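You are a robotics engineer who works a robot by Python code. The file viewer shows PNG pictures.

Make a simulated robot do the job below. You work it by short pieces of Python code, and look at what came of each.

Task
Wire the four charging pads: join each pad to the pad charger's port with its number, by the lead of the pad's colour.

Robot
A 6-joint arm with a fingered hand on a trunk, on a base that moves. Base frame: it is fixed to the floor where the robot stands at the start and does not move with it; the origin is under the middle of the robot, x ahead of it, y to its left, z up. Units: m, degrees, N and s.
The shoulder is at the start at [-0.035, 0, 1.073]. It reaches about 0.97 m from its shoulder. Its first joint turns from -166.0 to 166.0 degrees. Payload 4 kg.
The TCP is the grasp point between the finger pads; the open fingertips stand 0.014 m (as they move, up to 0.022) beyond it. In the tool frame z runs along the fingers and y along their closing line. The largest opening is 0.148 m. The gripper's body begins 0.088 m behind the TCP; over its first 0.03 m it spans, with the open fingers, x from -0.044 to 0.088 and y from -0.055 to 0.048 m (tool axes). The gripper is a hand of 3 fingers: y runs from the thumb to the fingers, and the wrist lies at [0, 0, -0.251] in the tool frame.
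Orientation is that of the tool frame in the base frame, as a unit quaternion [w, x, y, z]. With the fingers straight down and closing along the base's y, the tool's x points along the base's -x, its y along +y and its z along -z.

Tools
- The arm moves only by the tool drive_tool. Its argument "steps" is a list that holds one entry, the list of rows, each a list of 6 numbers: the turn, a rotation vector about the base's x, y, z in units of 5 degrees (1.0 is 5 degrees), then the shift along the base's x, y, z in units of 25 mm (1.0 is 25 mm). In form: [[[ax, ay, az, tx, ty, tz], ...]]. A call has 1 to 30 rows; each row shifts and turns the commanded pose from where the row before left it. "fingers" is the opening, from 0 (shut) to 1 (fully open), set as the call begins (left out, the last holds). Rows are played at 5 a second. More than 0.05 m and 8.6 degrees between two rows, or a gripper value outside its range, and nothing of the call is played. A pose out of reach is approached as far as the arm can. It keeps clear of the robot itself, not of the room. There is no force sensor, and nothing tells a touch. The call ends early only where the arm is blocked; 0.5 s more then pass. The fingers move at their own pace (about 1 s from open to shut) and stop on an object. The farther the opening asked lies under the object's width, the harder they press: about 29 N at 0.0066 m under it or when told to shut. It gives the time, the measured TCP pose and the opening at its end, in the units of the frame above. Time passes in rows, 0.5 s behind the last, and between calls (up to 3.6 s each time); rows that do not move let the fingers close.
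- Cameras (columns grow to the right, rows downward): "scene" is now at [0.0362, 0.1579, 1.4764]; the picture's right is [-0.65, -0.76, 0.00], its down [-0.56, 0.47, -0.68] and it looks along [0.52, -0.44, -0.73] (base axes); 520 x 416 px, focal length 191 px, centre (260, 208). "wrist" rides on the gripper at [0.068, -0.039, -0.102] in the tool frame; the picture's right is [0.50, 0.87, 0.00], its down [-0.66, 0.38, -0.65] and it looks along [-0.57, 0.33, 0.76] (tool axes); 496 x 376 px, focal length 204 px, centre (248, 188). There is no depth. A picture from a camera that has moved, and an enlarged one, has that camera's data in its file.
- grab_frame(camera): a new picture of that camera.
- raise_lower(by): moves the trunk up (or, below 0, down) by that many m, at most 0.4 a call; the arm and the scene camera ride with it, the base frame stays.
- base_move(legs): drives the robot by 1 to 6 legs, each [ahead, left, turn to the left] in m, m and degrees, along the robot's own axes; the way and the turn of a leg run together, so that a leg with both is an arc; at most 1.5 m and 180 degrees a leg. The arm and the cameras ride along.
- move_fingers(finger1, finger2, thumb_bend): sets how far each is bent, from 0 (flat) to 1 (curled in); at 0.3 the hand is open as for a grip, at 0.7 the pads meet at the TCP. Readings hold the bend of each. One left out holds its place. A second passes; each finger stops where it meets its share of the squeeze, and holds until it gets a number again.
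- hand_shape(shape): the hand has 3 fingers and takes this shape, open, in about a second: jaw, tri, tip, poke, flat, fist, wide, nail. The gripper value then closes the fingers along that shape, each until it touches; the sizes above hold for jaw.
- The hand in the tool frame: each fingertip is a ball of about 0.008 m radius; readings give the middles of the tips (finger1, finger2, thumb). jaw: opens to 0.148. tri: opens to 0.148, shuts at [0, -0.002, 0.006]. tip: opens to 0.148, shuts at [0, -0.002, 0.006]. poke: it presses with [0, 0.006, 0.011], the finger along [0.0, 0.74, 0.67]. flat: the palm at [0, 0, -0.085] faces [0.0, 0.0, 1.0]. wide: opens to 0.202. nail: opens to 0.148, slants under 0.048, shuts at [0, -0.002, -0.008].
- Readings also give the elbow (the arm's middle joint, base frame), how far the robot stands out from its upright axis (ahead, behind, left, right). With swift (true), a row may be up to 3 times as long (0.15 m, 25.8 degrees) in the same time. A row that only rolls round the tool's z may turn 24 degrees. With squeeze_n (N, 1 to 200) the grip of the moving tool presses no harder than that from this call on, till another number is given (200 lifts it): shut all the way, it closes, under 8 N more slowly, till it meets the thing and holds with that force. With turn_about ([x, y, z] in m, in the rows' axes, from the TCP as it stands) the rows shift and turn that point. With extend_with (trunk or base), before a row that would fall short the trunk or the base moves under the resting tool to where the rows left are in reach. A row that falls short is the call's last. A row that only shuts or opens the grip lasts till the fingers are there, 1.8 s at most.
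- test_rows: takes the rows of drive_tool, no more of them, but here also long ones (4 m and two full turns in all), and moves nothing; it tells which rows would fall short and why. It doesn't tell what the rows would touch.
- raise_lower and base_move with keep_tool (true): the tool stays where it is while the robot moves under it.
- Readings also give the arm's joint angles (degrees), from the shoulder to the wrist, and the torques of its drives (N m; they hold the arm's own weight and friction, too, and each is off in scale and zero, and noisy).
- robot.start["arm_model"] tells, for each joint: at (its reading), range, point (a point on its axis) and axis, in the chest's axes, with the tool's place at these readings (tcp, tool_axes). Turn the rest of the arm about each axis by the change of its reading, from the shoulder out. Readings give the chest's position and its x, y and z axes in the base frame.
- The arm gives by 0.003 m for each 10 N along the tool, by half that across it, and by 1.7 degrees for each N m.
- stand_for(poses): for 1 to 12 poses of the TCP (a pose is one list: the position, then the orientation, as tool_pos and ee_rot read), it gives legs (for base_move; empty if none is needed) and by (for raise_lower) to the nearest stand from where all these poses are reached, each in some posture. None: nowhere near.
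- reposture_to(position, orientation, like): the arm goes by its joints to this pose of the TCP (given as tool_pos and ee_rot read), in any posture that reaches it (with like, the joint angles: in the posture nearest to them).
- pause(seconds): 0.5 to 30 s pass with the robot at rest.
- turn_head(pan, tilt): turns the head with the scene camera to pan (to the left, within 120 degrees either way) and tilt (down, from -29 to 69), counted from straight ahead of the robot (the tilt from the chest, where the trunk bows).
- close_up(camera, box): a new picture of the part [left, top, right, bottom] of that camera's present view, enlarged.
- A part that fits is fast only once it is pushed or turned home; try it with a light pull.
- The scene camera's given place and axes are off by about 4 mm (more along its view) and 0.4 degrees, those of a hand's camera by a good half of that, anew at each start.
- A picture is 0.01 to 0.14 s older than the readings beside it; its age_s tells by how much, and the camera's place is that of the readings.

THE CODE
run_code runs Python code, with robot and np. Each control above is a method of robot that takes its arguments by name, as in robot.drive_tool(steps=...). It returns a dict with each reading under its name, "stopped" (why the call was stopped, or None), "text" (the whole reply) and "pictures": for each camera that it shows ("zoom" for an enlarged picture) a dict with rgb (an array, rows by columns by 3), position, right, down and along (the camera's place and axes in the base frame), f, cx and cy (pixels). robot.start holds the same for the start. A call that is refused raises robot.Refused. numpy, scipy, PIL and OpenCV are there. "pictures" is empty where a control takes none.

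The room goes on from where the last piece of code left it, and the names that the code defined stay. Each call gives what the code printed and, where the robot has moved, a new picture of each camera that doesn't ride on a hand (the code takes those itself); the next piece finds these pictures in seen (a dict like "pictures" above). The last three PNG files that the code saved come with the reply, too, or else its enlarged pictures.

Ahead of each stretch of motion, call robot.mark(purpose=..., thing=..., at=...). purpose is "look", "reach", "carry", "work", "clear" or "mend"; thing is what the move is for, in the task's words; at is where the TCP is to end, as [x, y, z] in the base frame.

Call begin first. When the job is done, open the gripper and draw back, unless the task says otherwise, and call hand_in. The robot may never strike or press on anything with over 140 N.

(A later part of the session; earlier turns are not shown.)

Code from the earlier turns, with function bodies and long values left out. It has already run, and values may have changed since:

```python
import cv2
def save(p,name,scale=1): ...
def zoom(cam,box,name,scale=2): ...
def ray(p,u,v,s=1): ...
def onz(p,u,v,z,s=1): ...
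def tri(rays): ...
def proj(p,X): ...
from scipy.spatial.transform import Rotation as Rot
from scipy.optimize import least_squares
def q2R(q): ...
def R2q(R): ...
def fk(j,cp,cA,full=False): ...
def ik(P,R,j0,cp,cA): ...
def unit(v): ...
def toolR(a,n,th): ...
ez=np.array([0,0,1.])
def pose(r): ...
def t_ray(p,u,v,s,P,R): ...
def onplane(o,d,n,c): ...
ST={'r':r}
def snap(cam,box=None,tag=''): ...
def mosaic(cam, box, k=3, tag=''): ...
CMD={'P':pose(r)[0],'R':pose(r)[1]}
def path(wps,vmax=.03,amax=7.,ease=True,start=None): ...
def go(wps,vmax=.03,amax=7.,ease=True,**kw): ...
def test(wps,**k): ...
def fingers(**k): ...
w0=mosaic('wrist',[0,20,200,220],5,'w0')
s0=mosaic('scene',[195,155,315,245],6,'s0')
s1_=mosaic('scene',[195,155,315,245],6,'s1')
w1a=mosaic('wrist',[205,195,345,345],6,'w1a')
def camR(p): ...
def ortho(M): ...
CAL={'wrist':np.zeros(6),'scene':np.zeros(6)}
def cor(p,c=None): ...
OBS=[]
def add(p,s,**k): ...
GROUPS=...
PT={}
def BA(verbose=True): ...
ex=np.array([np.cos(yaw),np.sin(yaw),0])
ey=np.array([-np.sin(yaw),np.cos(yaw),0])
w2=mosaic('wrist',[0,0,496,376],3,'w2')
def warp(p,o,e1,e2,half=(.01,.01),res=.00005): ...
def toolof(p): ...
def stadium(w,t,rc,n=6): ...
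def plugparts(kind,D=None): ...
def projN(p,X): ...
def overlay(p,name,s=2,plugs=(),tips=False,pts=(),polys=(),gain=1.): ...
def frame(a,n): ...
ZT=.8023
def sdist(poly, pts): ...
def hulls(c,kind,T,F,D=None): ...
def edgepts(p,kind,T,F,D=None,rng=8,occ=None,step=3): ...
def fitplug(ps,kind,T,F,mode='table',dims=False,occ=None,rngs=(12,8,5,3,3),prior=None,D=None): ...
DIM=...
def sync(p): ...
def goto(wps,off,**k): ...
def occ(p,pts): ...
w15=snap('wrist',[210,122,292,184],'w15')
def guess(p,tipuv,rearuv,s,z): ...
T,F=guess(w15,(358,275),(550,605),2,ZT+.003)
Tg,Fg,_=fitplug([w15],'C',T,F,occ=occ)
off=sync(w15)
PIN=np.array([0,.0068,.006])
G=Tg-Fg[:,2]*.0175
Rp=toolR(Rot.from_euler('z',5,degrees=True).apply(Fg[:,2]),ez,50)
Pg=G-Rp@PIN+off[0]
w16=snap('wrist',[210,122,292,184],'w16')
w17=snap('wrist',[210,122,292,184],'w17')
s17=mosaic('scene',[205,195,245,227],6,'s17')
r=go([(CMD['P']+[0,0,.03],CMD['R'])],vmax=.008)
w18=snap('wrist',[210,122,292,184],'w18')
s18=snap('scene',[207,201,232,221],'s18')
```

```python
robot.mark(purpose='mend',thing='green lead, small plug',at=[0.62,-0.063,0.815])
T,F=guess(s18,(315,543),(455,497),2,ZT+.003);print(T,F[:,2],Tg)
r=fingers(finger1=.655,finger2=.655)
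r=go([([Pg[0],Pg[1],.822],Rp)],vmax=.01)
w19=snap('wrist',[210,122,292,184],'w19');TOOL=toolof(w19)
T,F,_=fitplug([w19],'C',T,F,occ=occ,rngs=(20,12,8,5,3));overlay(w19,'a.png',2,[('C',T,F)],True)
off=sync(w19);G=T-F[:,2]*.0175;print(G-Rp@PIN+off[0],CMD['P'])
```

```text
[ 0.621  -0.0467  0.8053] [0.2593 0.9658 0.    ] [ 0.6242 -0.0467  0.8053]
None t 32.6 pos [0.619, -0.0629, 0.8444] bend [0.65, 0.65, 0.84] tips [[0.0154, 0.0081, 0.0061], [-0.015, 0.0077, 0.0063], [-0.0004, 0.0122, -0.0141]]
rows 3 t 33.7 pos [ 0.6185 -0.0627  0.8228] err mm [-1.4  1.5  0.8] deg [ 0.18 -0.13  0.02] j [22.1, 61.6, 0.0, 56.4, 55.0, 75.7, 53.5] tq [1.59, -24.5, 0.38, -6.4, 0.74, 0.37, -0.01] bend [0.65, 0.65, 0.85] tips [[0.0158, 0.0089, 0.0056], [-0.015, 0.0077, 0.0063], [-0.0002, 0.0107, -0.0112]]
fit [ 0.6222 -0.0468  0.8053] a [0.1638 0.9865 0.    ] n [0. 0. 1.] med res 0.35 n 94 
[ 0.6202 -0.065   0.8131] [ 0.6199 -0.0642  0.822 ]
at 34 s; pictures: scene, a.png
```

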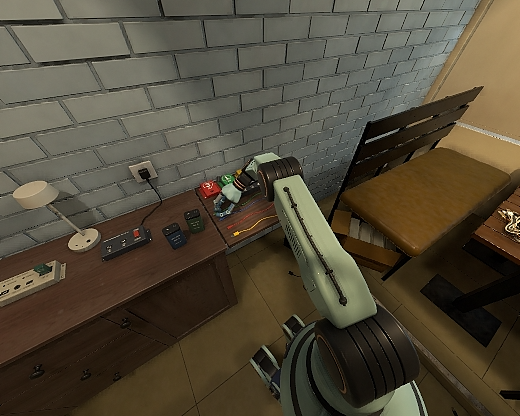

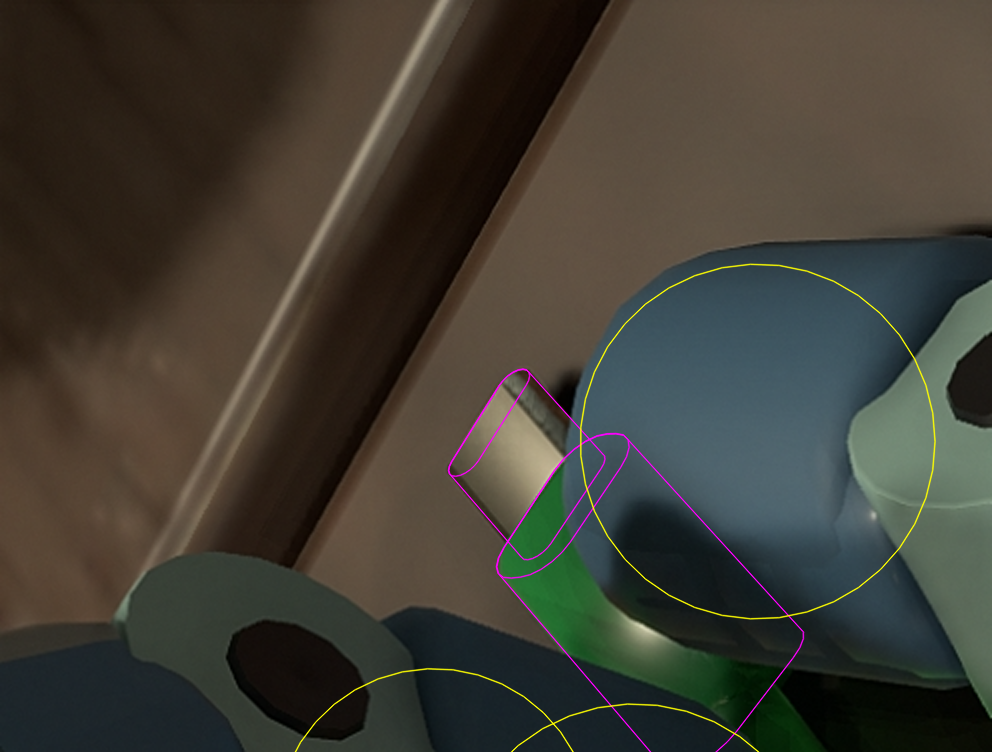

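```python
r=go([([.6201,-.0648,.8148],Rp)],vmax=.004)
r=fingers(finger1=.715,finger2=.715);print(r['joint torques'])
w20=snap('wrist',[210,122,292,184],'w20');overlay(w20,'a.png',2,[],True)
robot.mark(purpose='carry',thing='green lead, small plug',at=[0.73,-0.225,0.85])
r=go([(CMD['P']+[0,0,.025],CMD['R'])],vmax=.006)
w21=snap('wrist',[210,122,292,184],'w21');overlay(w21,'b.png',2,[],True)
s21=snap('scene',[207,201,232,221],'s21');save(s21,'c.png',2)
```

```text
rows 2 t 34.6 pos [ 0.6186 -0.0639  0.8176] err mm [-1.5  0.9  2.8] deg [ 0.18 -0.13  0.02] j [22.1, 62.4, 0.0, 55.8, 55.0, 75.6, 53.4] tq [1.72, -22.05, 0.21, -4.85, 0.08, -0.14, -0.02] bend [0.66, 0.66, 0.83] tips [[0.0148, 0.0071, 0.005], [-0.0142, 0.0071, 0.0064], [0.0, 0.0118, -0.0146]]
None t 35.5 pos [0.6193, -0.0641, 0.8181] bend [0.67, 0.67, 0.85] tips [[0.0112, 0.0062, 0.0086], [-0.0103, 0.0064, 0.0079], [0.0001, 0.0116, -0.0125]]
[0.38, -19.98, 0.17, -4.17, -0.21, -0.22, -0.05]
rows 5 t 37.0 pos [ 0.6182 -0.0645  0.8408] err mm [-1.9  0.3  1. ] deg [ 0.2   0.03 -0.04] j [22.1, 59.9, 0.0, 56.9, 54.7, 76.5, 54.6] tq [2.0, -24.12, 0.0, -6.89, 0.67, 0.49, 0.01] bend [0.67, 0.64, 0.86] tips [[0.0066, 0.0097, 0.0093], [-0.0089, 0.0129, 0.0107], [-0.0003, 0.0106, -0.0115]]
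at 37 s; pictures: scene, a.png, b.png, c.png
```

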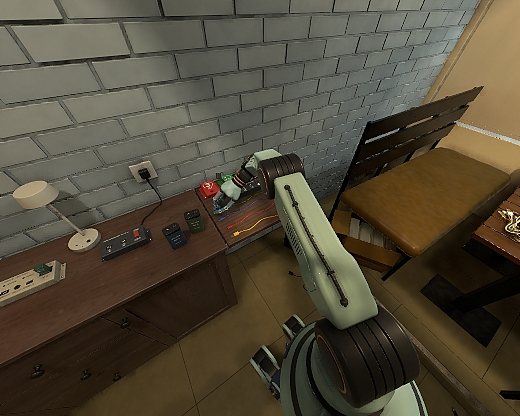

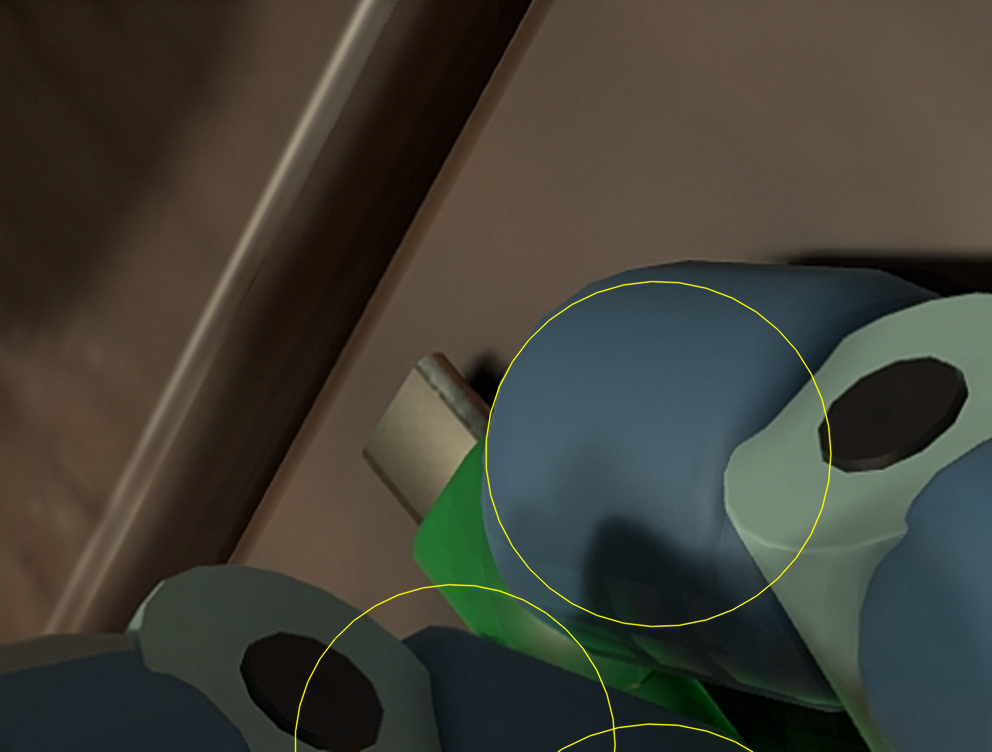

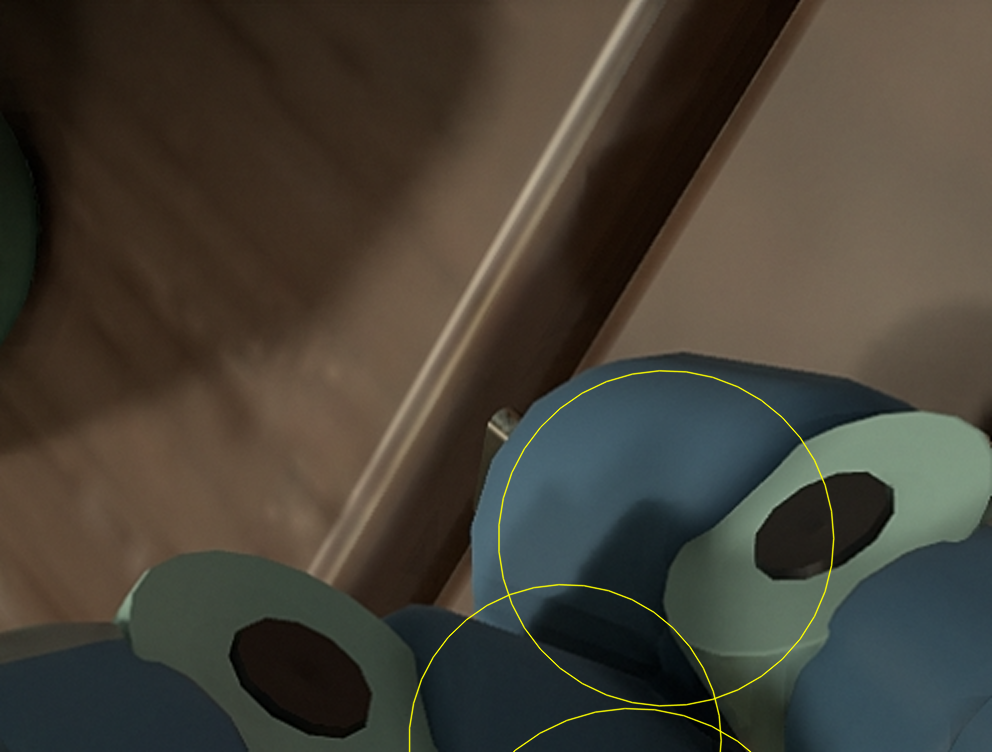

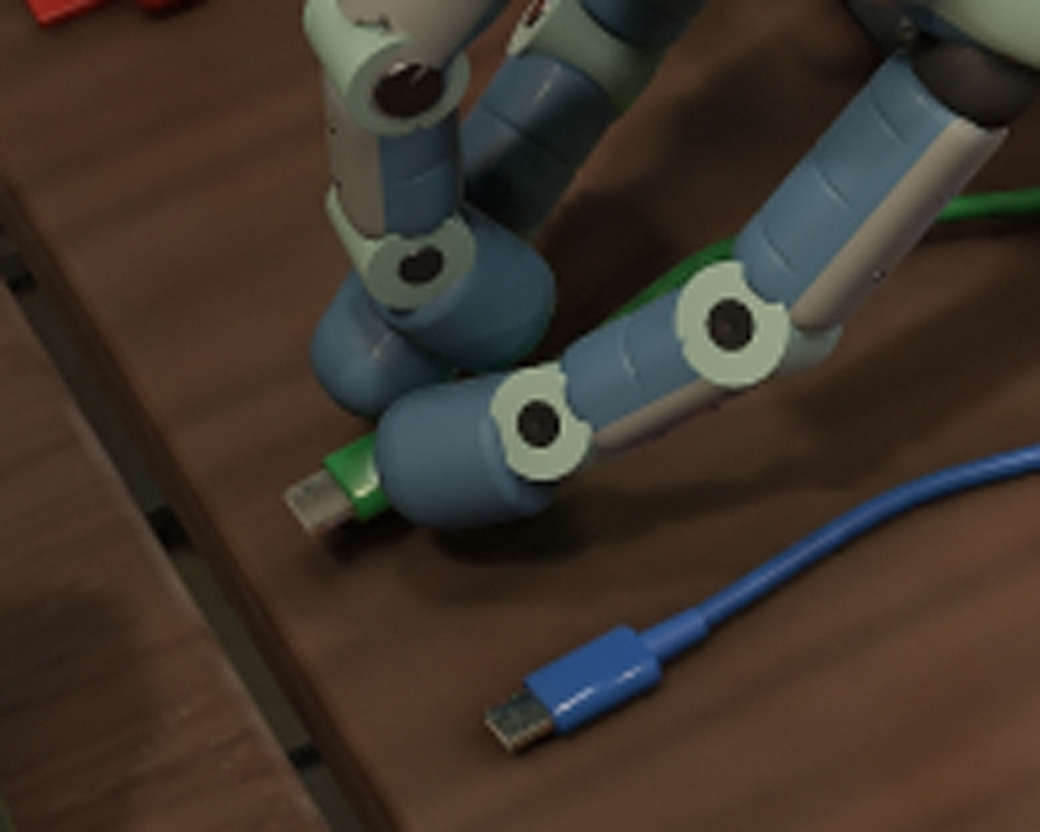

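```python
for n,uv in dict(fr=(1047,432),br=(634,70),fl=(290,808)).items(): print(n,onz(cor(s0),*uv,ZT,1.5))
for n,uv in dict(e1=(720,143),e2=(900,297)).items(): print(n,onz(cor(s0),*uv,ZT,1.5))
for n,(t,b) in dict(g=((799,247),(748,265)),b=((853,289),(802,307)),r=((907,336),(857,354))).items():
    T_,F_=guess(s0,t,b,1.5,ZT+.005);print(n,T_,F_[:,2])
for n,uv in dict(fl=(351,366),fr=(620,255),br=(572,207),bl=(311,313)).items(): print('charger',n,onz(cor(s1_),*uv,.836,1.5))
robot.mark(purpose='clear',thing='green lead, small plug',at=[0.62,-0.065,0.825])
r=go([(CMD['P']+[0,0,-.0145],CMD['R'])],vmax=.008)
r=fingers(finger1=.6,finger2=.6)
RA=toolR(-ey,ez,28)
Rmid2=Rot.from_euler('z',-95,degrees=True).as_matrix()@np.diag([-1.,1,-1])
wps=[(CMD['P']+[0,-.01,.05],CMD['R']),([.53,-.19,.95],Rmid2),([.445,-.335,.90],RA)]
test(wps,amax=7.5)
```

```text
fr [ 0.3789 -0.46    0.8023]
br [ 0.7867 -0.5155  0.8023]
fl [ 0.4459 -0.0087  0.8023]
e1 [ 0.6877 -0.5035  0.8023]
e2 [ 0.5077 -0.4811  0.8023]
g [ 0.5752 -0.4633  0.8073] [-0.2141 -0.9768  0.    ]
b [ 0.527  -0.4603  0.8073] [-0.2282 -0.9736  0.    ]
r [ 0.4784 -0.4543  0.8073] [-0.2354 -0.9719  0.    ]
charger fl [ 0.6372 -0.1795  0.836 ]
charger fr [ 0.6138 -0.3522  0.836 ]
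charger br [ 0.6658 -0.3593  0.836 ]
charger bl [ 0.687 -0.187  0.836]
rows 2 t 37.7 pos [ 0.6194 -0.0634  0.8287] err mm [-0.7  1.4  3.4] deg [ 0.18 -0.13  0.02] j [22.1, 61.4, 0.0, 56.0, 54.9, 76.1, 54.1] tq [2.05, -21.42, 0.05, -5.07, 0.23, -0.16, -0.05] bend [0.66, 0.67, 0.84] tips [[0.0062, 0.0124, 0.0101], [-0.007, 0.0064, 0.0094], [0.0003, 0.0121, -0.0134]]
None t 39.0 pos [0.6187, -0.064, 0.8263] bend [0.6, 0.6, 0.84] tips [[0.0226, 0.0126, 0.0052], [-0.0227, 0.0129, 0.0059], [-0.0003, 0.012, -0.014]]
28 every row is in reach
fingertips at the last pose, as now bent (base frame): [[0.422, -0.322, 0.889], [0.468, -0.328, 0.889], [0.446, -0.317, 0.907]]
0 [ 0.62  -0.065  0.825] [22. 62.  0. 55. 55. 76. 54.] 0.0
4 [ 0.617 -0.088  0.895] [23. 59.  0. 46. 45. 86. 52.] 0.0
8 [ 0.594 -0.119  0.927] [21. 56.  0. 41. 29. 92. 32.] 0.0
12 [ 0.559 -0.155  0.945] [20. 43.  0. 58. 14. 81.  6.] 0.0
16 [ 0.527 -0.194  0.95 ] [ 20.  32.   0.  77.   3.  62. -18.] 0.0
20 [ 0.499 -0.239  0.943] [ 20.  33.   0.  78.  -9.  64. -44.] 0.0
24 [ 0.469 -0.29   0.924] [ 22.  32.   0.  86. -22.  55. -66.] 0.0
28 [ 0.445 -0.335  0.9  ] [ 24.  31.   0.  95. -35.  43. -81.] 0.0
at 39 s; pictures: scene
```

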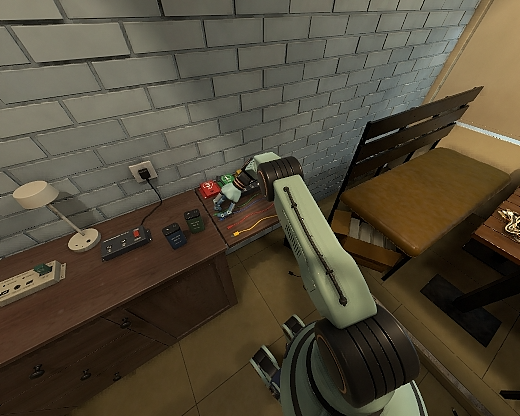

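```python
robot.mark(purpose='reach',thing='green lead, A plug',at=[0.57,-0.435,0.815])
r=go(wps,amax=7.5)
w22=mosaic('wrist',[0,0,496,376],3,'w22');save(w22,'a.png',.7)
s22=mosaic('scene',[195,155,315,245],6,'s22');save(s22,'b.png',1.5)
```

```text
rows 28 t 45.0 pos [ 0.445  -0.3331  0.9017] err mm [0.  1.9 1.7] deg [ 0.28 -0.18 -0.26] j [24.4, 30.5, 0.0, 95.1, -34.5, 42.7, -80.9] tq [1.5, -19.6, 0.06, -5.93, -0.42, -0.08, 0.01] bend [0.6, 0.6, 0.86] tips [[0.0226, 0.0126, 0.0052], [-0.0227, 0.0129, 0.0059], [0.0007, 0.0109, -0.0112]]
at 45 s; pictures: scene, a.png, b.png
```

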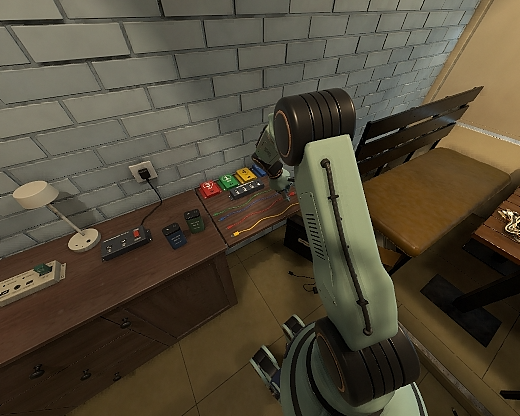

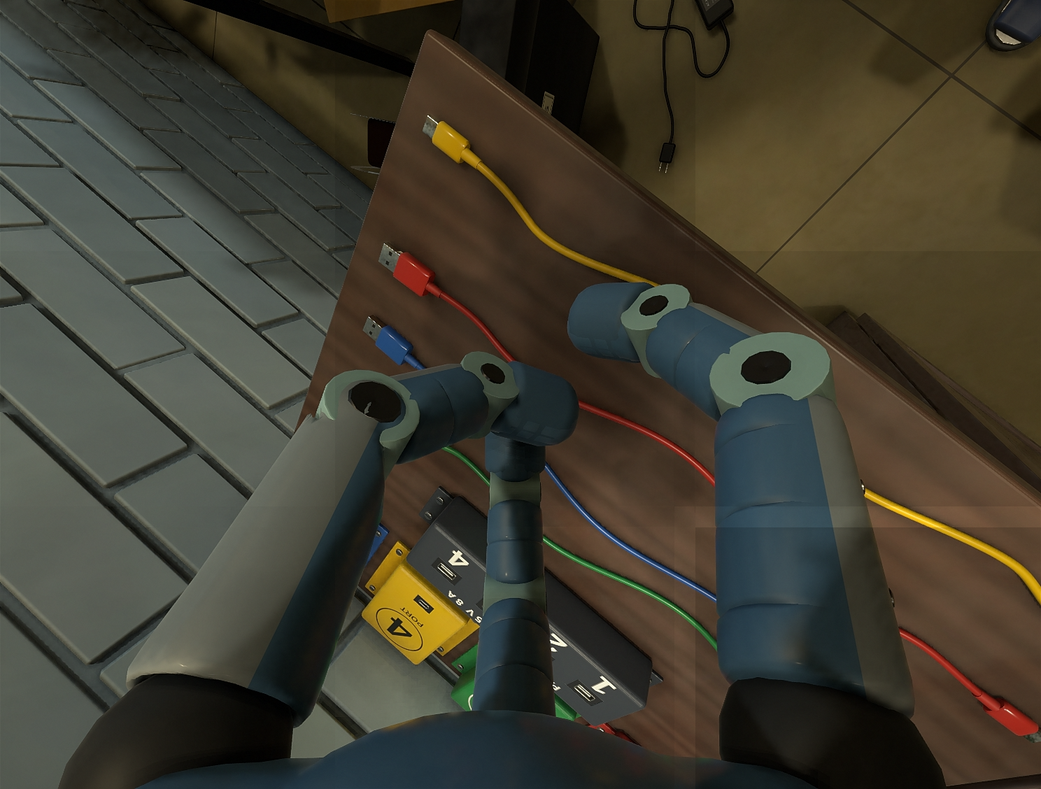

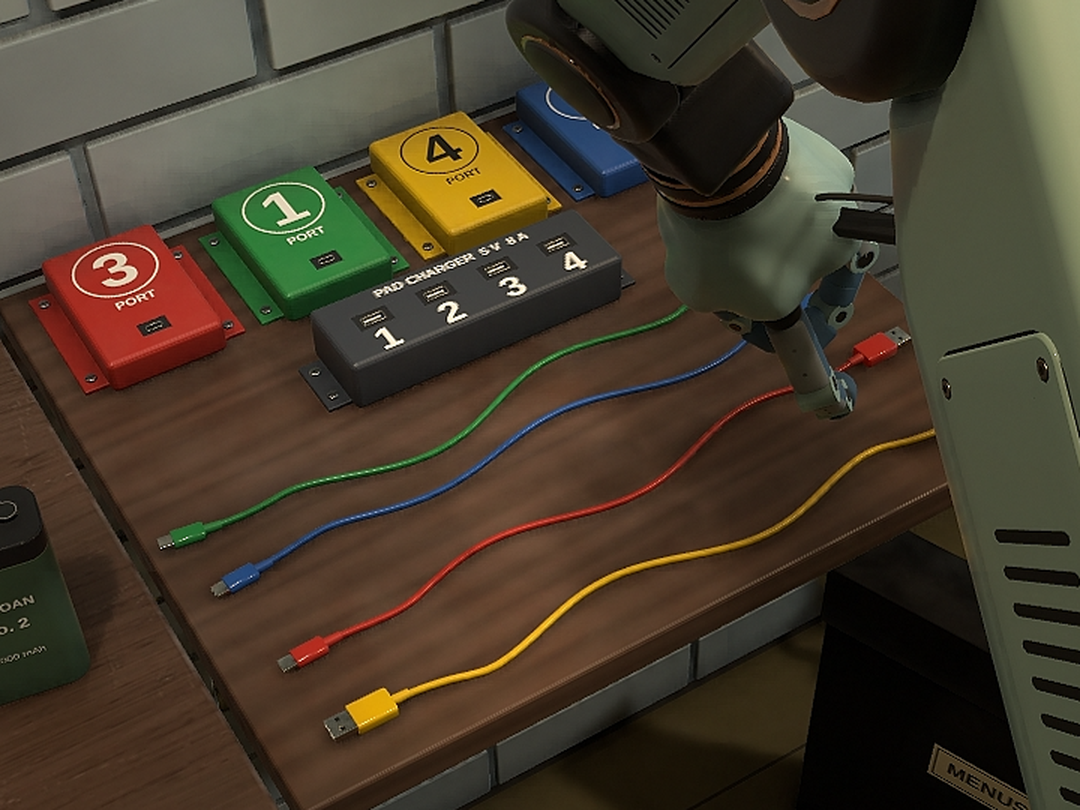

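```python
r=robot.base_move(legs=[[0.13,-0.08,0]]);ST['r']=r;print(r['text']);CMD['P'],CMD['R']=pose(r)
w23=mosaic('wrist',[0,0,496,376],3,'w23');save(w23,'a.png',.7)
s=snap('scene');u=proj(cor(s),[.6,-.28,.81]);print(u)
s23=mosaic('scene',[int(u[0])-85,int(u[1])-50,int(u[0])+75,int(u[1])+70],6,'s23');save(s23,'b.png',1.2)
```

```text
t: 46.9
tool_pos: [0.5731, -0.4128, 0.9011]
ee_rot: [-0.015, 0.066, 0.969, -0.239]
width: 0.0152
shape: fingers
bend: [0.6, 0.6, 0.84]
fingertips: [[0.0226, 0.0126, 0.0052], [-0.0227, 0.0129, 0.0059], [0.0008, 0.0121, -0.0136]]
joint angles: [24.3, 30.5, 0.0, 95.2, -34.6, 42.7, -80.7]
joint torques: [2.08, -19.23, 0.2, -6.09, -0.32, -0.06, 0.03]
elbow: [0.3469, -0.1723, 1.3374]
trunk travel left (down, up): [-0.225, 0.092]
robot x, y, heading: [0.1289, -0.0756, -0.1]
stands out: [0.511, 0.302, 0.359, 0.359]
chest position: [0.0648, -0.0802, 1.0781]
chest axes: [[0.9857, 0.0, -0.1686], [0.0, 1.0, 0.0], [0.1686, 0.0, 0.9857]]
head pan, tilt: [-40.4, 47.0]
[259.0818 217.03  ]
at 47 s; pictures: scene, a.png, b.png
```

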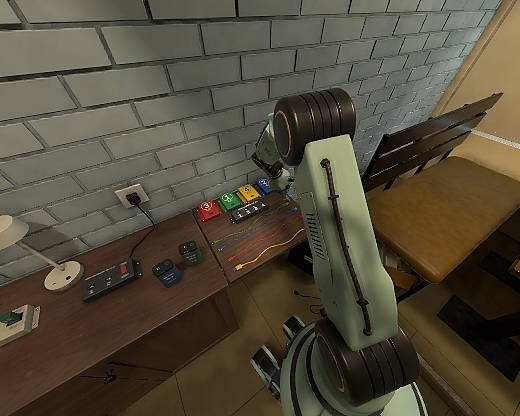

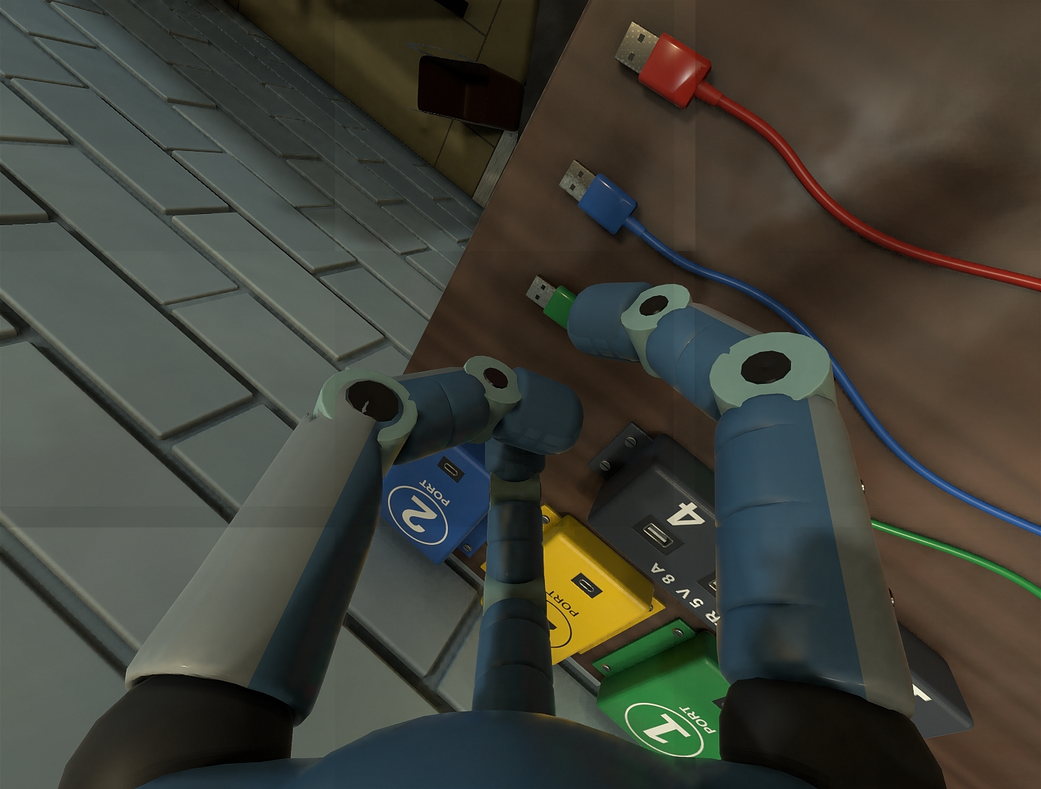

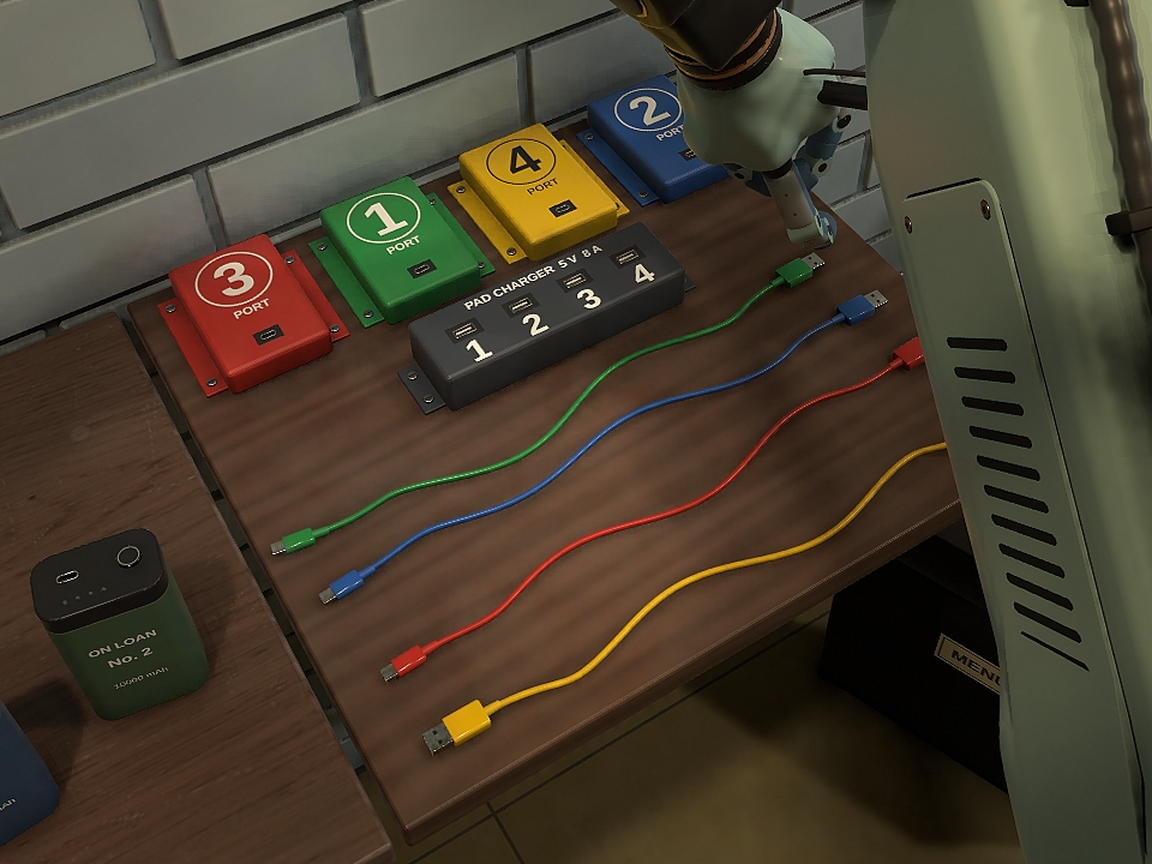

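```python
def blob(p,X,kind,half=.014,res=.0001):
    im=warp(p,X,-ey,-ex,(half,half),res).astype(np.float32);v=im.max(2) if kind=='dark' else im.min(2)
    v=cv2.GaussianBlur(v,(0,0),1.5)
    if (im.max(2)==0).mean()>.05: return None
    if kind=='dark':
        bg=np.percentile(v,70);lo=np.percentile(v,8);m=(v<(bg+lo)/2).astype(np.uint8)
    else:
        bg=np.percentile(v,40);hi=np.percentile(v,98);m=(v>(bg+hi)/2).astype(np.uint8)
    cs,_=cv2.findContours(m,cv2.RETR_EXTERNAL,cv2.CHAIN_APPROX_NONE);n=m.shape[0];best=None
    for c in cs:
        x,y,w_,h_=cv2.boundingRect(c)
        if x==0 or y==0 or x+w_>=n or y+h_>=n: continue
        A=cv2.contourArea(cv2.convexHull(c))
        if best is None or A>best[0]: best=(A,c,w_,h_)
    if best is None: return None
    M=cv2.moments(cv2.convexHull(best[1]));cx,cy=M['m10']/M['m00']+.5-n/2,M['m01']/M['m00']+.5-n/2
    return X-ey*cx*res-ex*cy*res,best[2]*res*1000,best[3]*res*1000
w23b=mosaic('wrist',[185,195,365,365],6,'w23b');w22b=mosaic('wrist',[165,225,325,355],6,'w22b') if False else None
for i in range(1,5): PT['n%d'%i]=PT['p%d'%i]-ex*.0165
OBS[:]=[o for o in OBS if o[0] not in ('gpad','ypad','rpad','bpad')]
for p in (w0,w1a,w2,w22,w23b,s22,s23):
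    for n in ['gpad','ypad','rpad','bpad','n1','n2','n3','n4']:
        b=blob(p,PT[n],'dark' if 'pad' in n else 'white')
        if b: print(p['tag'],n,((b[0]-PT[n])*1000).round(1),round(b[1],1),round(b[2],1))
save(w23b,'a.png',1)
```

```text
w0 gpad [1.6 0.2 0. ] 17.2 11.5
w0 ypad [1.1 0.6 0. ] 17.0 11.2
w0 rpad [1.7 0.6 0. ] 17.0 11.4
w0 n1 [-1.5  1.2  0. ] 11.5 16.5
w0 n2 [-0.5  1.   0. ] 11.7 16.4
w0 n3 [-0.4  1.5  0. ] 11.9 16.4
w0 n4 [-1.1  0.8  0. ] 13.0 16.4
w1a gpad [-0.7  0.2  0. ] 17.1 11.3
w1a rpad [-0.7  0.2  0. ] 17.1 11.1
w1a n2 [ 7.7 10.1  0. ] 0.5 1.2
w1a n3 [-7.7  4.9  0. ] 1.6 0.4
w1a n4 [-3.3  1.   0. ] 12.8 16.3
w2 n1 [2.  0.7 0. ] 7.2 8.6
w22 gpad [ 0.3 -3.6  0. ] 0.8 1.4
w22 ypad [ 3.4 -0.1  0. ] 16.9 11.1
w22 n1 [0.7 1.5 0. ] 11.5 16.6
w22 n2 [-2.5  1.5  0. ] 11.9 9.7
w22 n3 [ -9.5 -12.3   0. ] 0.8 0.7
w22 n4 [0.9 0.6 0. ] 13.0 16.6
w23b gpad [-4.6  4.6  0. ] 0.8 0.6
w23b ypad [-0.  -0.1  0. ] 16.8 11.1
w23b bpad [0.3 1.  0. ] 16.9 11.1
w23b n4 [-1.3  0.5  0. ] 12.6 16.1
s22 gpad [-0.  -0.4  0. ] 17.2 11.5
s22 ypad [-0.4 -0.6  0. ] 17.0 11.4
s22 rpad [0.  0.1 0. ] 17.2 11.4
s22 bpad [12.3 -1.2  0. ] 1.7 2.3
s22 n1 [-3.3  0.4  0. ] 11.6 16.8
s22 n2 [-2.2 -0.   0. ] 11.9 16.6
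s22 n3 [-2.   0.3  0. ] 12.1 16.5
s22 n4 [-2.7 -0.5  0. ] 13.5 16.6
s23 gpad [ 0.3 -0.5  0. ] 17.3 11.3
s23 ypad [-0.2 -0.6  0. ] 17.0 11.4
s23 rpad [0.2 0.2 0. ] 17.3 11.4
s23 bpad [0.8 2.5 0. ] 10.1 12.6
s23 n1 [-3.1  0.4  0. ] 11.6 16.8
s23 n2 [-2.1  0.   0. ] 11.7 16.6
s23 n3 [-1.9  0.4  0. ] 11.8 16.7
s23 n4 [-2.6 -0.4  0. ] 13.1 16.7
at 47 s; pictures: a.png
```

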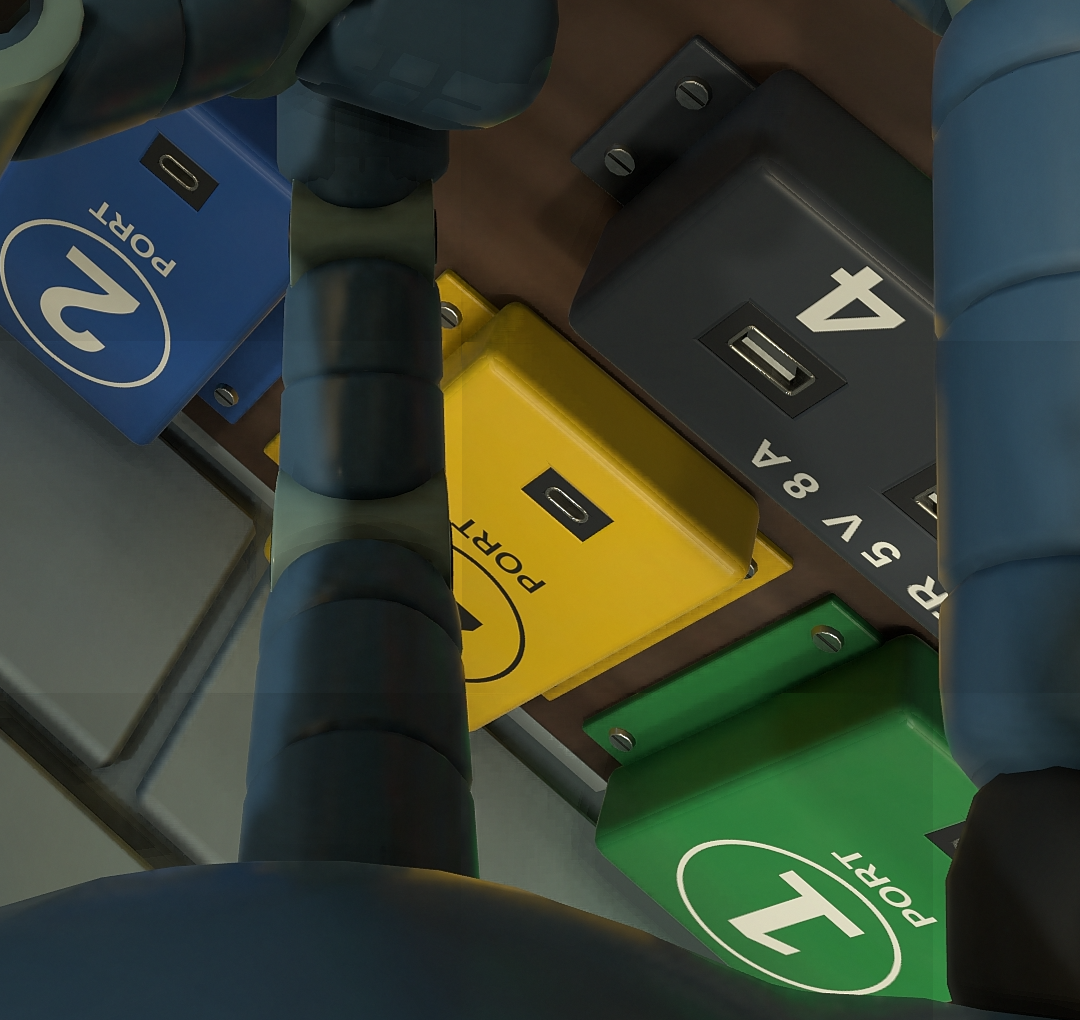

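```python
def auto_obs(ps):
    for p in ps:
        for n in ['gpad','ypad','rpad','bpad','n1','n2','n3','n4']:
            b=blob(p,PT[n],'dark' if 'pad' in n else 'white')
            if not b: continue
            ok=(abs(b[1]-17)<.7 and abs(b[2]-11.2)<.6) if 'pad' in n else (abs(b[2]-16.4)<.7 and abs(b[1]-{'n1':11.5,'n2':11.8,'n3':11.9,'n4':13}[n])<.7)
            if ok: OBS.append((n,p,proj(cor(p),b[0])))
OBS[:]=[o for o in OBS if not(o[0] in('p1','p2','p3','p4') and o[1]['tag']!='w2b')]
auto_obs((w0,w1a,w22,w23b,s22,s23,s1_))
add(w23b,1,p4=(772,359),bs2=(226,395));add(s22,1.5,p1=(372,317.5),p4=(556,243.5))
GROUPS[0]=['p1','p4','n1','n2','n3','n4']
_src=None
def BA(verbose=True,show=None):
    names=sorted({o[0] for o in OBS});key=lambda o:(o[1]['cam'],tuple(np.round(o[1]['position'],4)));poses_=sorted({key(o) for o in OBS})
    x0=np.r_[CAL['wrist'],CAL['scene'],np.concatenate([PT[n] if n in PT else onz([o for o in OBS if o[0]==n][0][1],*[o for o in OBS if o[0]==n][0][2],.82) for n in names]),np.zeros(6*len(poses_))]
    N=len(names);pk=[poses_.index(key(o)) for o in OBS];ni=[names.index(o[0]) for o in OBS]
    Rcs=np.array([ortho(camR(o[1])) for o in OBS]);pos=np.array([o[1]['position'] for o in OBS]);isw=np.array([o[1]['cam']=='wrist' for o in OBS])
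    uv=np.array([[(o[2][0]-o[1]['cx'])/o[1]['f'],(o[2][1]-o[1]['cy'])/o[1]['f']] for o in OBS])
    sig=np.array([.0004 if('pad' in o[0] or o[0][0]=='n') else .001 for o in OBS])[:,None]
    def f(x):
        X=x[12:12+3*N].reshape(-1,3);D=x[12+3*N:].reshape(-1,6)
        c=np.where(isw[:,None],x[:6],x[6:12])+D[pk]
        q=np.einsum('nji,nj->ni',Rcs,X[ni]-pos)-c[:,:3];q=Rot.from_rotvec(c[:,3:]).inv().apply(q)
        e=((q[:,:2]/q[:,2:]-uv)/sig).ravel()
        pri=np.r_[x[:3]/[.002,.002,.003],x[3:6]/np.radians(.25),x[6:9]/[.004,.004,.006],x[9:12]/np.radians(.4),(D/np.r_[[.0006]*3,[np.radians(.08)]*3]).ravel()]
        g=[]
        for G in GROUPS:
            zz=[X[names.index(n),2] for n in G if n in names];g+=list((np.array(zz)-np.mean(zz))/.0001)
        return np.r_[e,pri,g]
    s=least_squares(f,x0,x_scale=.001,loss='soft_l1',f_scale=2);x=s.x
    CAL['wrist']=x[:6];CAL['scene']=x[6:12]
    sd=np.sqrt(np.diag(np.linalg.inv(s.jac.T@s.jac)))
    for i,n in enumerate(names):
        PT[n]=x[12+3*i:15+3*i]
        if verbose and ('pad' in n or n[0] in 'np' or n in('gCt','chs1')): print(n,PT[n],(sd[12+3*i:15+3*i]*1000).round(1))
    e=f(x)[:2*len(OBS)].reshape(-1,2)
    print('wrist',x[:3]*1000,np.degrees(x[3:6]),'sd',sd[:3]*1000,'scene',x[6:9]*1000,np.degrees(x[9:12]),'rms',np.sqrt((e**2).mean()))
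    for o,ee in zip(OBS,e):
        if np.abs(ee).max()>2.5: print('out',o[0],o[1]['tag'],ee)
BA()
w24=mosaic('wrist',[245,0,350,165],6,'w24')
Tr,Fr=guess(w23,(623,42),(703,88),.7,ZT+.004);Tb,Fb=guess(w23,(568,174),(628,216),.7,ZT+.004)
Tr,Fr,D=fitplug([w24],'A',Tr,Fr,rngs=(16,12,8,5));Tr,Fr,D=fitplug([w24],'A',Tr,Fr,dims=True,rngs=(8,6,4,3))
DIM['A']=D
Tb,Fb,_=fitplug([w24],'A',Tb,Fb,rngs=(16,12,8,5))
TOOL=toolof(w24);Tg,Fg=guess(w23,(534,286),(590,322),.7,ZT+.004);Tg,Fg,_=fitplug([w24],'A',Tg,Fg,rngs=(12,8,5),occ=occ)
overlay(w24,'a.png',1,[('A',Tr,Fr),('A',Tb,Fb),('A',Tg,Fg)])
```

```text
bpad [ 0.7037 -0.4382  0.8247] [0.9 0.7 1.5]
chs1 [ 0.6531 -0.1731  0.8059] [0.7 0.6 1.5]
gCt [ 0.6212 -0.056   0.8058] [0.6 0.6 1.4]
gpad [ 0.7324 -0.2249  0.8247] [0.7 0.5 1.5]
n1 [ 0.642  -0.206   0.8369] [0.5 0.5 1.5]
n2 [ 0.6371 -0.2457  0.8369] [0.6 0.5 1.5]
n3 [ 0.6322 -0.2851  0.8369] [0.6 0.5 1.5]
n4 [ 0.6262 -0.3256  0.8369] [0.6 0.5 1.5]
p1 [ 0.6617 -0.2094  0.8369] [0.6 0.6 1.5]
p4 [ 0.6447 -0.3281  0.8369] [0.7 0.5 1.5]
rpad [ 0.7467 -0.1182  0.8247] [0.8 0.6 1.5]
ypad [ 0.718  -0.3317  0.8247] [0.7 0.5 1.5]
wrist [ 1.1125 -0.608   3.0244] [ 0.1858 -0.0184  0.0601] sd [0.7318 0.6807 1.0522] scene [-3.0445  0.7057  1.4454] [-0.0395 -0.2333 -0.2778] rms 0.41801810126090905
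fit [ 0.4834 -0.4521  0.8063] a [-0.0727 -0.9974  0.    ] n [0. 0. 1.] med res 0.46 n 278 
fit [ 0.4832 -0.4522  0.8063] a [-0.0792 -0.9969  0.    ] n [0. 0. 1.] med res 0.12 n 281 {'m': [np.float64(0.011217009799907356), 0.0045, 0.0004, np.float64(0.012292073912038449)], 'b': [np.float64(0.015783691948998698), np.float64(0.009189188220688574), np.float64(0.003815974185851053), np.float64(0.02018214460650946)]}
fit [ 0.5308 -0.4517  0.8063] a [-0.1381 -0.9904  0.    ] n [0. 0. 1.] med res 0.46 n 222 
fit [ 0.582  -0.445   0.8063] a [-0.0702 -0.9975  0.    ] n [0. 0. 1.] med res 0.37 n 136
at 47 s; pictures: a.png
```

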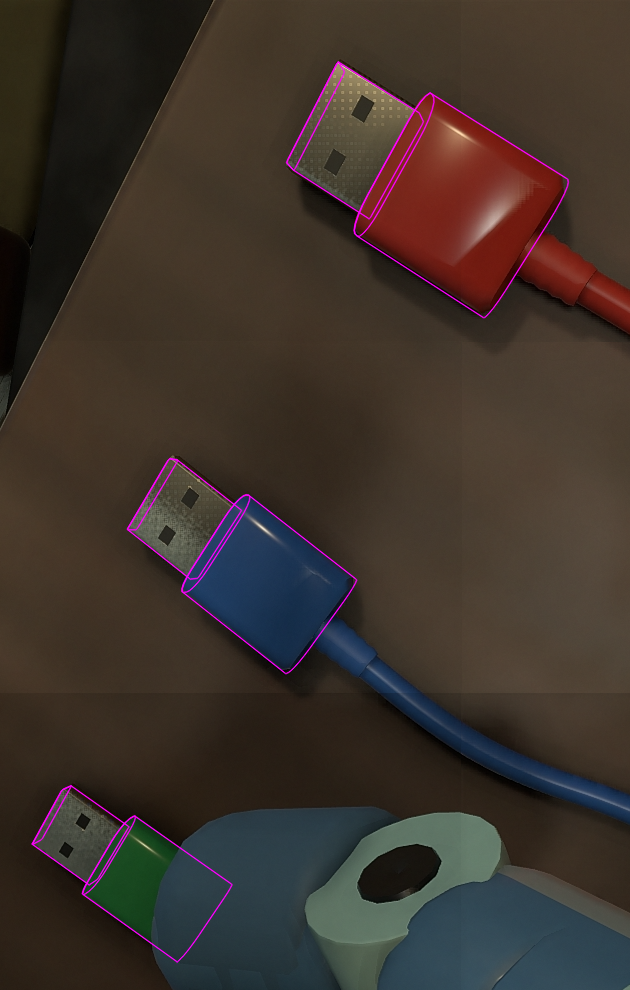

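```python
DIM['A']=dict(m=(.0116,.0044,.0004,.0122),b=(.0154,.008,.0025,.0203))
d_=PT['n1']-PT['n4'];d2=PT['rpad']-PT['bpad'];print(np.degrees(np.arctan2(d2[0],d2[1])))
yaw=-np.arctan2(d2[0],d2[1]);ex=np.array([np.cos(yaw),np.sin(yaw),0]);ey=np.array([-np.sin(yaw),np.cos(yaw),0]);SH=np.c_[ex,ey,ez]
ZT=.8018
for k in (2,3): PT['p%d'%k]=PT['p1']+(PT['p4']-PT['p1'])*(k-1)/3
def S(X): return SH.T@np.array(X)
print('right edge',S(onz(cor(w24),213,2,ZT-.001)),S(onz(cor(w24),2,428,ZT-.001)),S(onz(cor(w22),430,32,ZT-.001,.7)),'front',S(onz(cor(w22),800,315,ZT,.7)),S(onz(cor(s23),408,826,ZT,1.2)),'back',S(onz(cor(s23),130,305,ZT,1.2)))
print({k:S(PT[k]) for k in('p1','p4','gpad','bpad','rpad')},S([.6372,-.1795,.836]),S([.6658,-.3593,.836]))
for uv in[(232,372),(329,325),(265,235),(168,268)]: print(S(onz(cor(s23),*uv,.824,1.2))-S(PT['rpad']))
```

```text
7.656583623783363
right edge [ 0.5353 -0.4056  0.8008] [ 0.5929 -0.4053  0.8008] [ 0.4387 -0.405   0.8008] front [ 0.4378 -0.202   0.8018] [0.4387 0.0447 0.8018] back [0.8507 0.0454 0.8018]
{'p1': array([ 0.6837, -0.1194,  0.8369]), 'p4': array([ 0.6827, -0.2393,  0.8369]), 'gpad': array([ 0.7559, -0.1253,  0.8247]), 'bpad': array([ 0.7558, -0.3405,  0.8247]), 'rpad': array([ 0.7558, -0.0176,  0.8247])} [ 0.6554 -0.093   0.836 ] [ 0.7077 -0.2674  0.836 ]
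[-0.016   0.0304 -0.0007]
[-0.0122 -0.036  -0.0007]
[ 0.0857 -0.0332 -0.0007]
[ 0.0908  0.0328 -0.0007]
at 47 s; pictures: none, as the robot has not moved
```

```python
BOX={'shelf':([.438,-.405,.777],[.85,.045,ZT]),'charger':([.654,-.268,ZT],[.708,-.091,.837]),'wall':([.855,-2,0],[1.2,2,3]),'sideboard':([.445,.055,0],[.85,1.5,ZT+.002]),'bank':([.55,.1,ZT],[.66,.26,.92])}
for k in('gpad','bpad','rpad','ypad'):
    v=S(PT[k])[1];BOX[k]=([.741,v-.034,ZT],[.846,v+.034,.825])
def W(u,v,z): return SH@np.array([u,v,z])
AZ=[np.radians(a) for a in(30,150,-90)]
def spheres(P,R,rs):
    out=[]
    for k,(az,r_) in enumerate(zip(AZ,rs)):
        e=np.array([np.cos(az),np.sin(az),0]);xs=[-.012,-.007,.012,.029,.082]
        I=lambda ys:np.interp(r_,xs,ys)
        tip=e*r_+ez*I([-.014,-.004,.006,.008,.006]);dj=e*I([.008,.011,.027,.040,.074])+ez*I([-.026,-.023,-.015,-.013,-.016]);mj=e*I([.037,.0385,.044,.049,.06])+ez*I([-.044,-.043,-.044,-.045,-.05]);b=e*.033-ez*.095
        out+=[('tip%d'%k,tip,.0066),('cap%d'%k,(tip+dj)/2,.010),('dj%d'%k,dj,.0122),('l%d'%k,(dj+mj)/2,.011),('mj%d'%k,mj,.013),('pl%d'%k,(mj+b)/2,.012),('lobe%d'%k,e*.028-ez*.108,.026)]
    out+=[('neck',-ez*.15,.04),('neck2',-ez*.2,.045),('wrist',-ez*.251,.062),('cam',np.array([.072,-.042,-.108]),.022)]
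    return [(n,P+R@c,r_) for n,c,r_ in out]
PLUGGED={}
def clear(P,R,rs,top=4):
    res=[]
    for n,c,r_ in spheres(P,R,rs):
        s=S(c)
        for b,(lo,hi) in BOX.items():
            d=np.maximum(np.array(lo)-s,s-np.array(hi));dd=np.linalg.norm(np.maximum(d,0))+min(d.max(),0)
            res.append((round((dd-r_)*1000,1),n,b))
    return sorted(res)[:top]
def clearpath(wps,rs,**k):
    rows,pp,rr=path(wps,**k);return sorted([clear(p,R,rs,1)[0]+(i,) for i,(p,R) in enumerate(zip(pp,rr))])[:3]
off=sync(w24);print(off[0])
aA=unit(Fg[:,2]-ey);Rp=toolR(aA,ez,28);PIN=np.array([0,.0082,.006])
G=Tg-Fg[:,2]*.024;G[2]=.8075;Pg=G-Rp@PIN;print(Pg,clear(Pg,Rp,[.02,.02,-.012]))
r=goto([(Pg+[0,0,.02]-aA*.008,Rp),(Pg+[0,0,.006],Rp)],off,vmax=.02)
w25=snap('wrist',[205,110,305,186],'w25');TOOL=toolof(w25);T,F,_=fitplug([w25],'A',Tg,Fg,occ=occ);overlay(w25,'a.png',2,[('A',T,F)],True)
off=sync(w25);print(off[0])
```

```text
[ 0.001  -0.0004  0.0017]
[ 0.5832 -0.4254  0.8166] [(np.float64(-2.6), 'tip0', 'shelf'), (np.float64(-2.6), 'tip1', 'shelf'), (np.float64(1.8), 'cap0', 'shelf'), (np.float64(1.8), 'cap1', 'shelf')]
rows 5 t 48.4 pos [ 0.5861 -0.426   0.8251] err mm [ 1.9 -0.2  0.8] deg [-0.09 -0.   -0.21] j [24.6, 39.6, 0.0, 92.7, -40.1, 36.5, -75.5] tq [2.1, -20.51, 0.08, -5.4, -0.37, -0.04, 0.03] bend [0.6, 0.6, 0.85] tips [[0.0226, 0.0126, 0.0052], [-0.0227, 0.0129, 0.0059], [0.0008, 0.0121, -0.0136]]
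fit [ 0.5828 -0.4455  0.8063] a [-0.0721 -0.9974  0.    ] n [0. 0. 1.] med res 0.35 n 177 
[-0.0001 -0.     -0.0018]
at 48 s; pictures: scene, a.png
```

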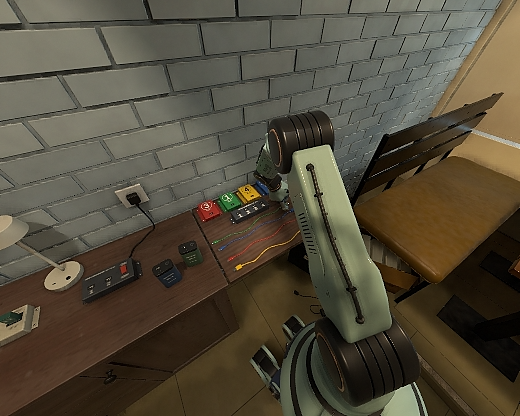

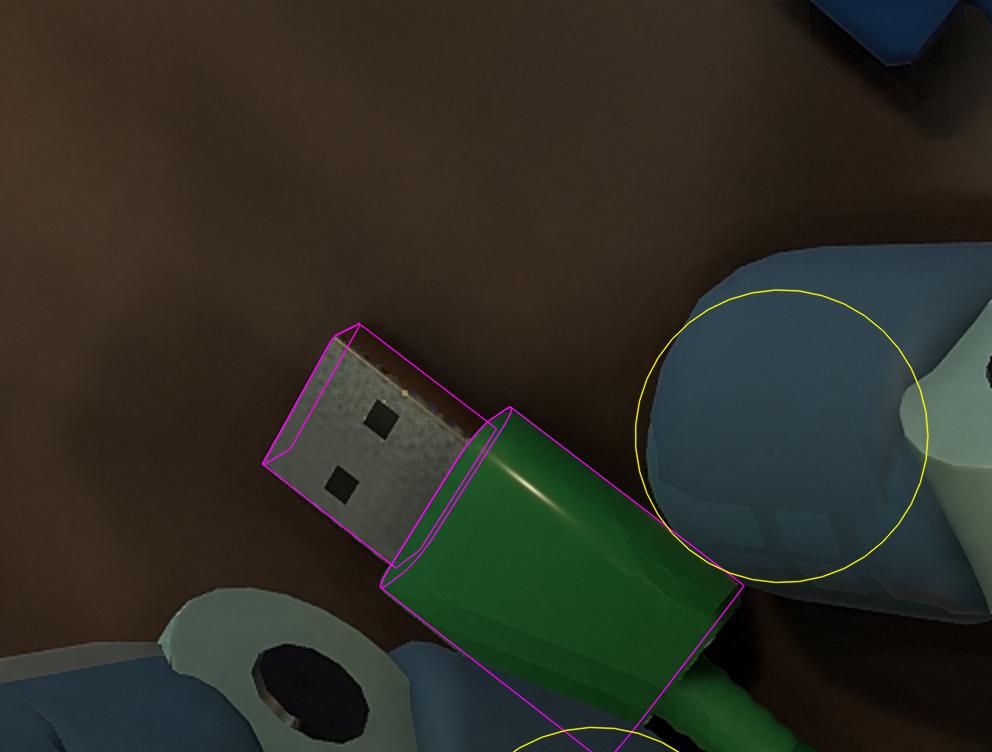

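```python
r=fingers(finger1=.635,finger2=.635)
G=T-F[:,2]*.024;Pg2=G-Rp@PIN+off[0];print(Pg2)
tq0=r['joint torques'][1]
r=go([([Pg2[0],Pg2[1],.8158],CMD['R'])],vmax=.004)
r=fingers(finger1=.685,finger2=.685);print(r['joint torques'])
w26=snap('wrist',[205,110,305,186],'w26');overlay(w26,'a.png',2,[],True)
robot.mark(purpose='carry',thing='green lead, A plug',at=[0.57,-0.54,0.795])
r=go([(CMD['P']+[0,0,.009]-ey*.004,CMD['R']),(CMD['P']+[0,0,.010]-ey*.075,CMD['R'])],vmax=.012)
w27=snap('wrist',[205,110,305,186],'w27');overlay(w27,'b.png',2,[],True)
def sview(X,half=22,tag=''):
    u=proj(cor(SB),X);return snap('scene',[u[0]-half*1.25,u[1]-half,u[0]+half*1.25,u[1]+half],tag)
SB=snap('scene')
s27=sview(CMD['P']+ey*.03,20);save(s27,'c.png',2)
```

```text
None t 49.7 pos [0.5862, -0.4261, 0.8247] bend [0.63, 0.63, 0.86] tips [[0.0175, 0.01, 0.0059], [-0.0181, 0.0112, 0.006], [0.0001, 0.0122, -0.0119]]
[ 0.584  -0.426   0.8136]
rows 3 t 50.8 pos [ 0.5854 -0.4257  0.8195] err mm [1.4 0.3 3.7] deg [-0.21 -0.22 -0.15] j [24.5, 40.3, 0.0, 92.8, -40.9, 35.6, -74.6] tq [2.91, -17.22, 0.32, -4.21, -0.03, 0.16, -0.03] bend [0.64, 0.64, 0.83] tips [[0.0182, 0.0092, 0.0046], [-0.0175, 0.0091, 0.0044], [-0.0004, 0.0128, -0.0128]]
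None t 51.8 pos [0.5853, -0.4262, 0.8199] bend [0.65, 0.68, 0.84] tips [[0.015, 0.0059, 0.0067], [-0.0105, 0.0028, 0.0064], [-0.0001, 0.012, -0.0144]]
[3.4, -16.31, 0.26, -3.57, -0.09, 0.4, -0.06]
rows 8 t 53.9 pos [ 0.576  -0.4992  0.8273] err mm [2.  1.1 1.5] deg [-0.09 -0.12 -0.18] j [31.7, 42.9, 0.0, 86.5, -36.3, 35.4, -85.9] tq [2.29, -20.87, 0.15, -5.79, -0.23, 0.0, 0.0] bend [0.64, 0.71, 0.83] tips [[0.0109, 0.0111, 0.0098], [-0.0058, 0.0025, 0.0052], [-0.0001, 0.012, -0.0144]]
at 54 s; pictures: scene, a.png, b.png, c.png
```

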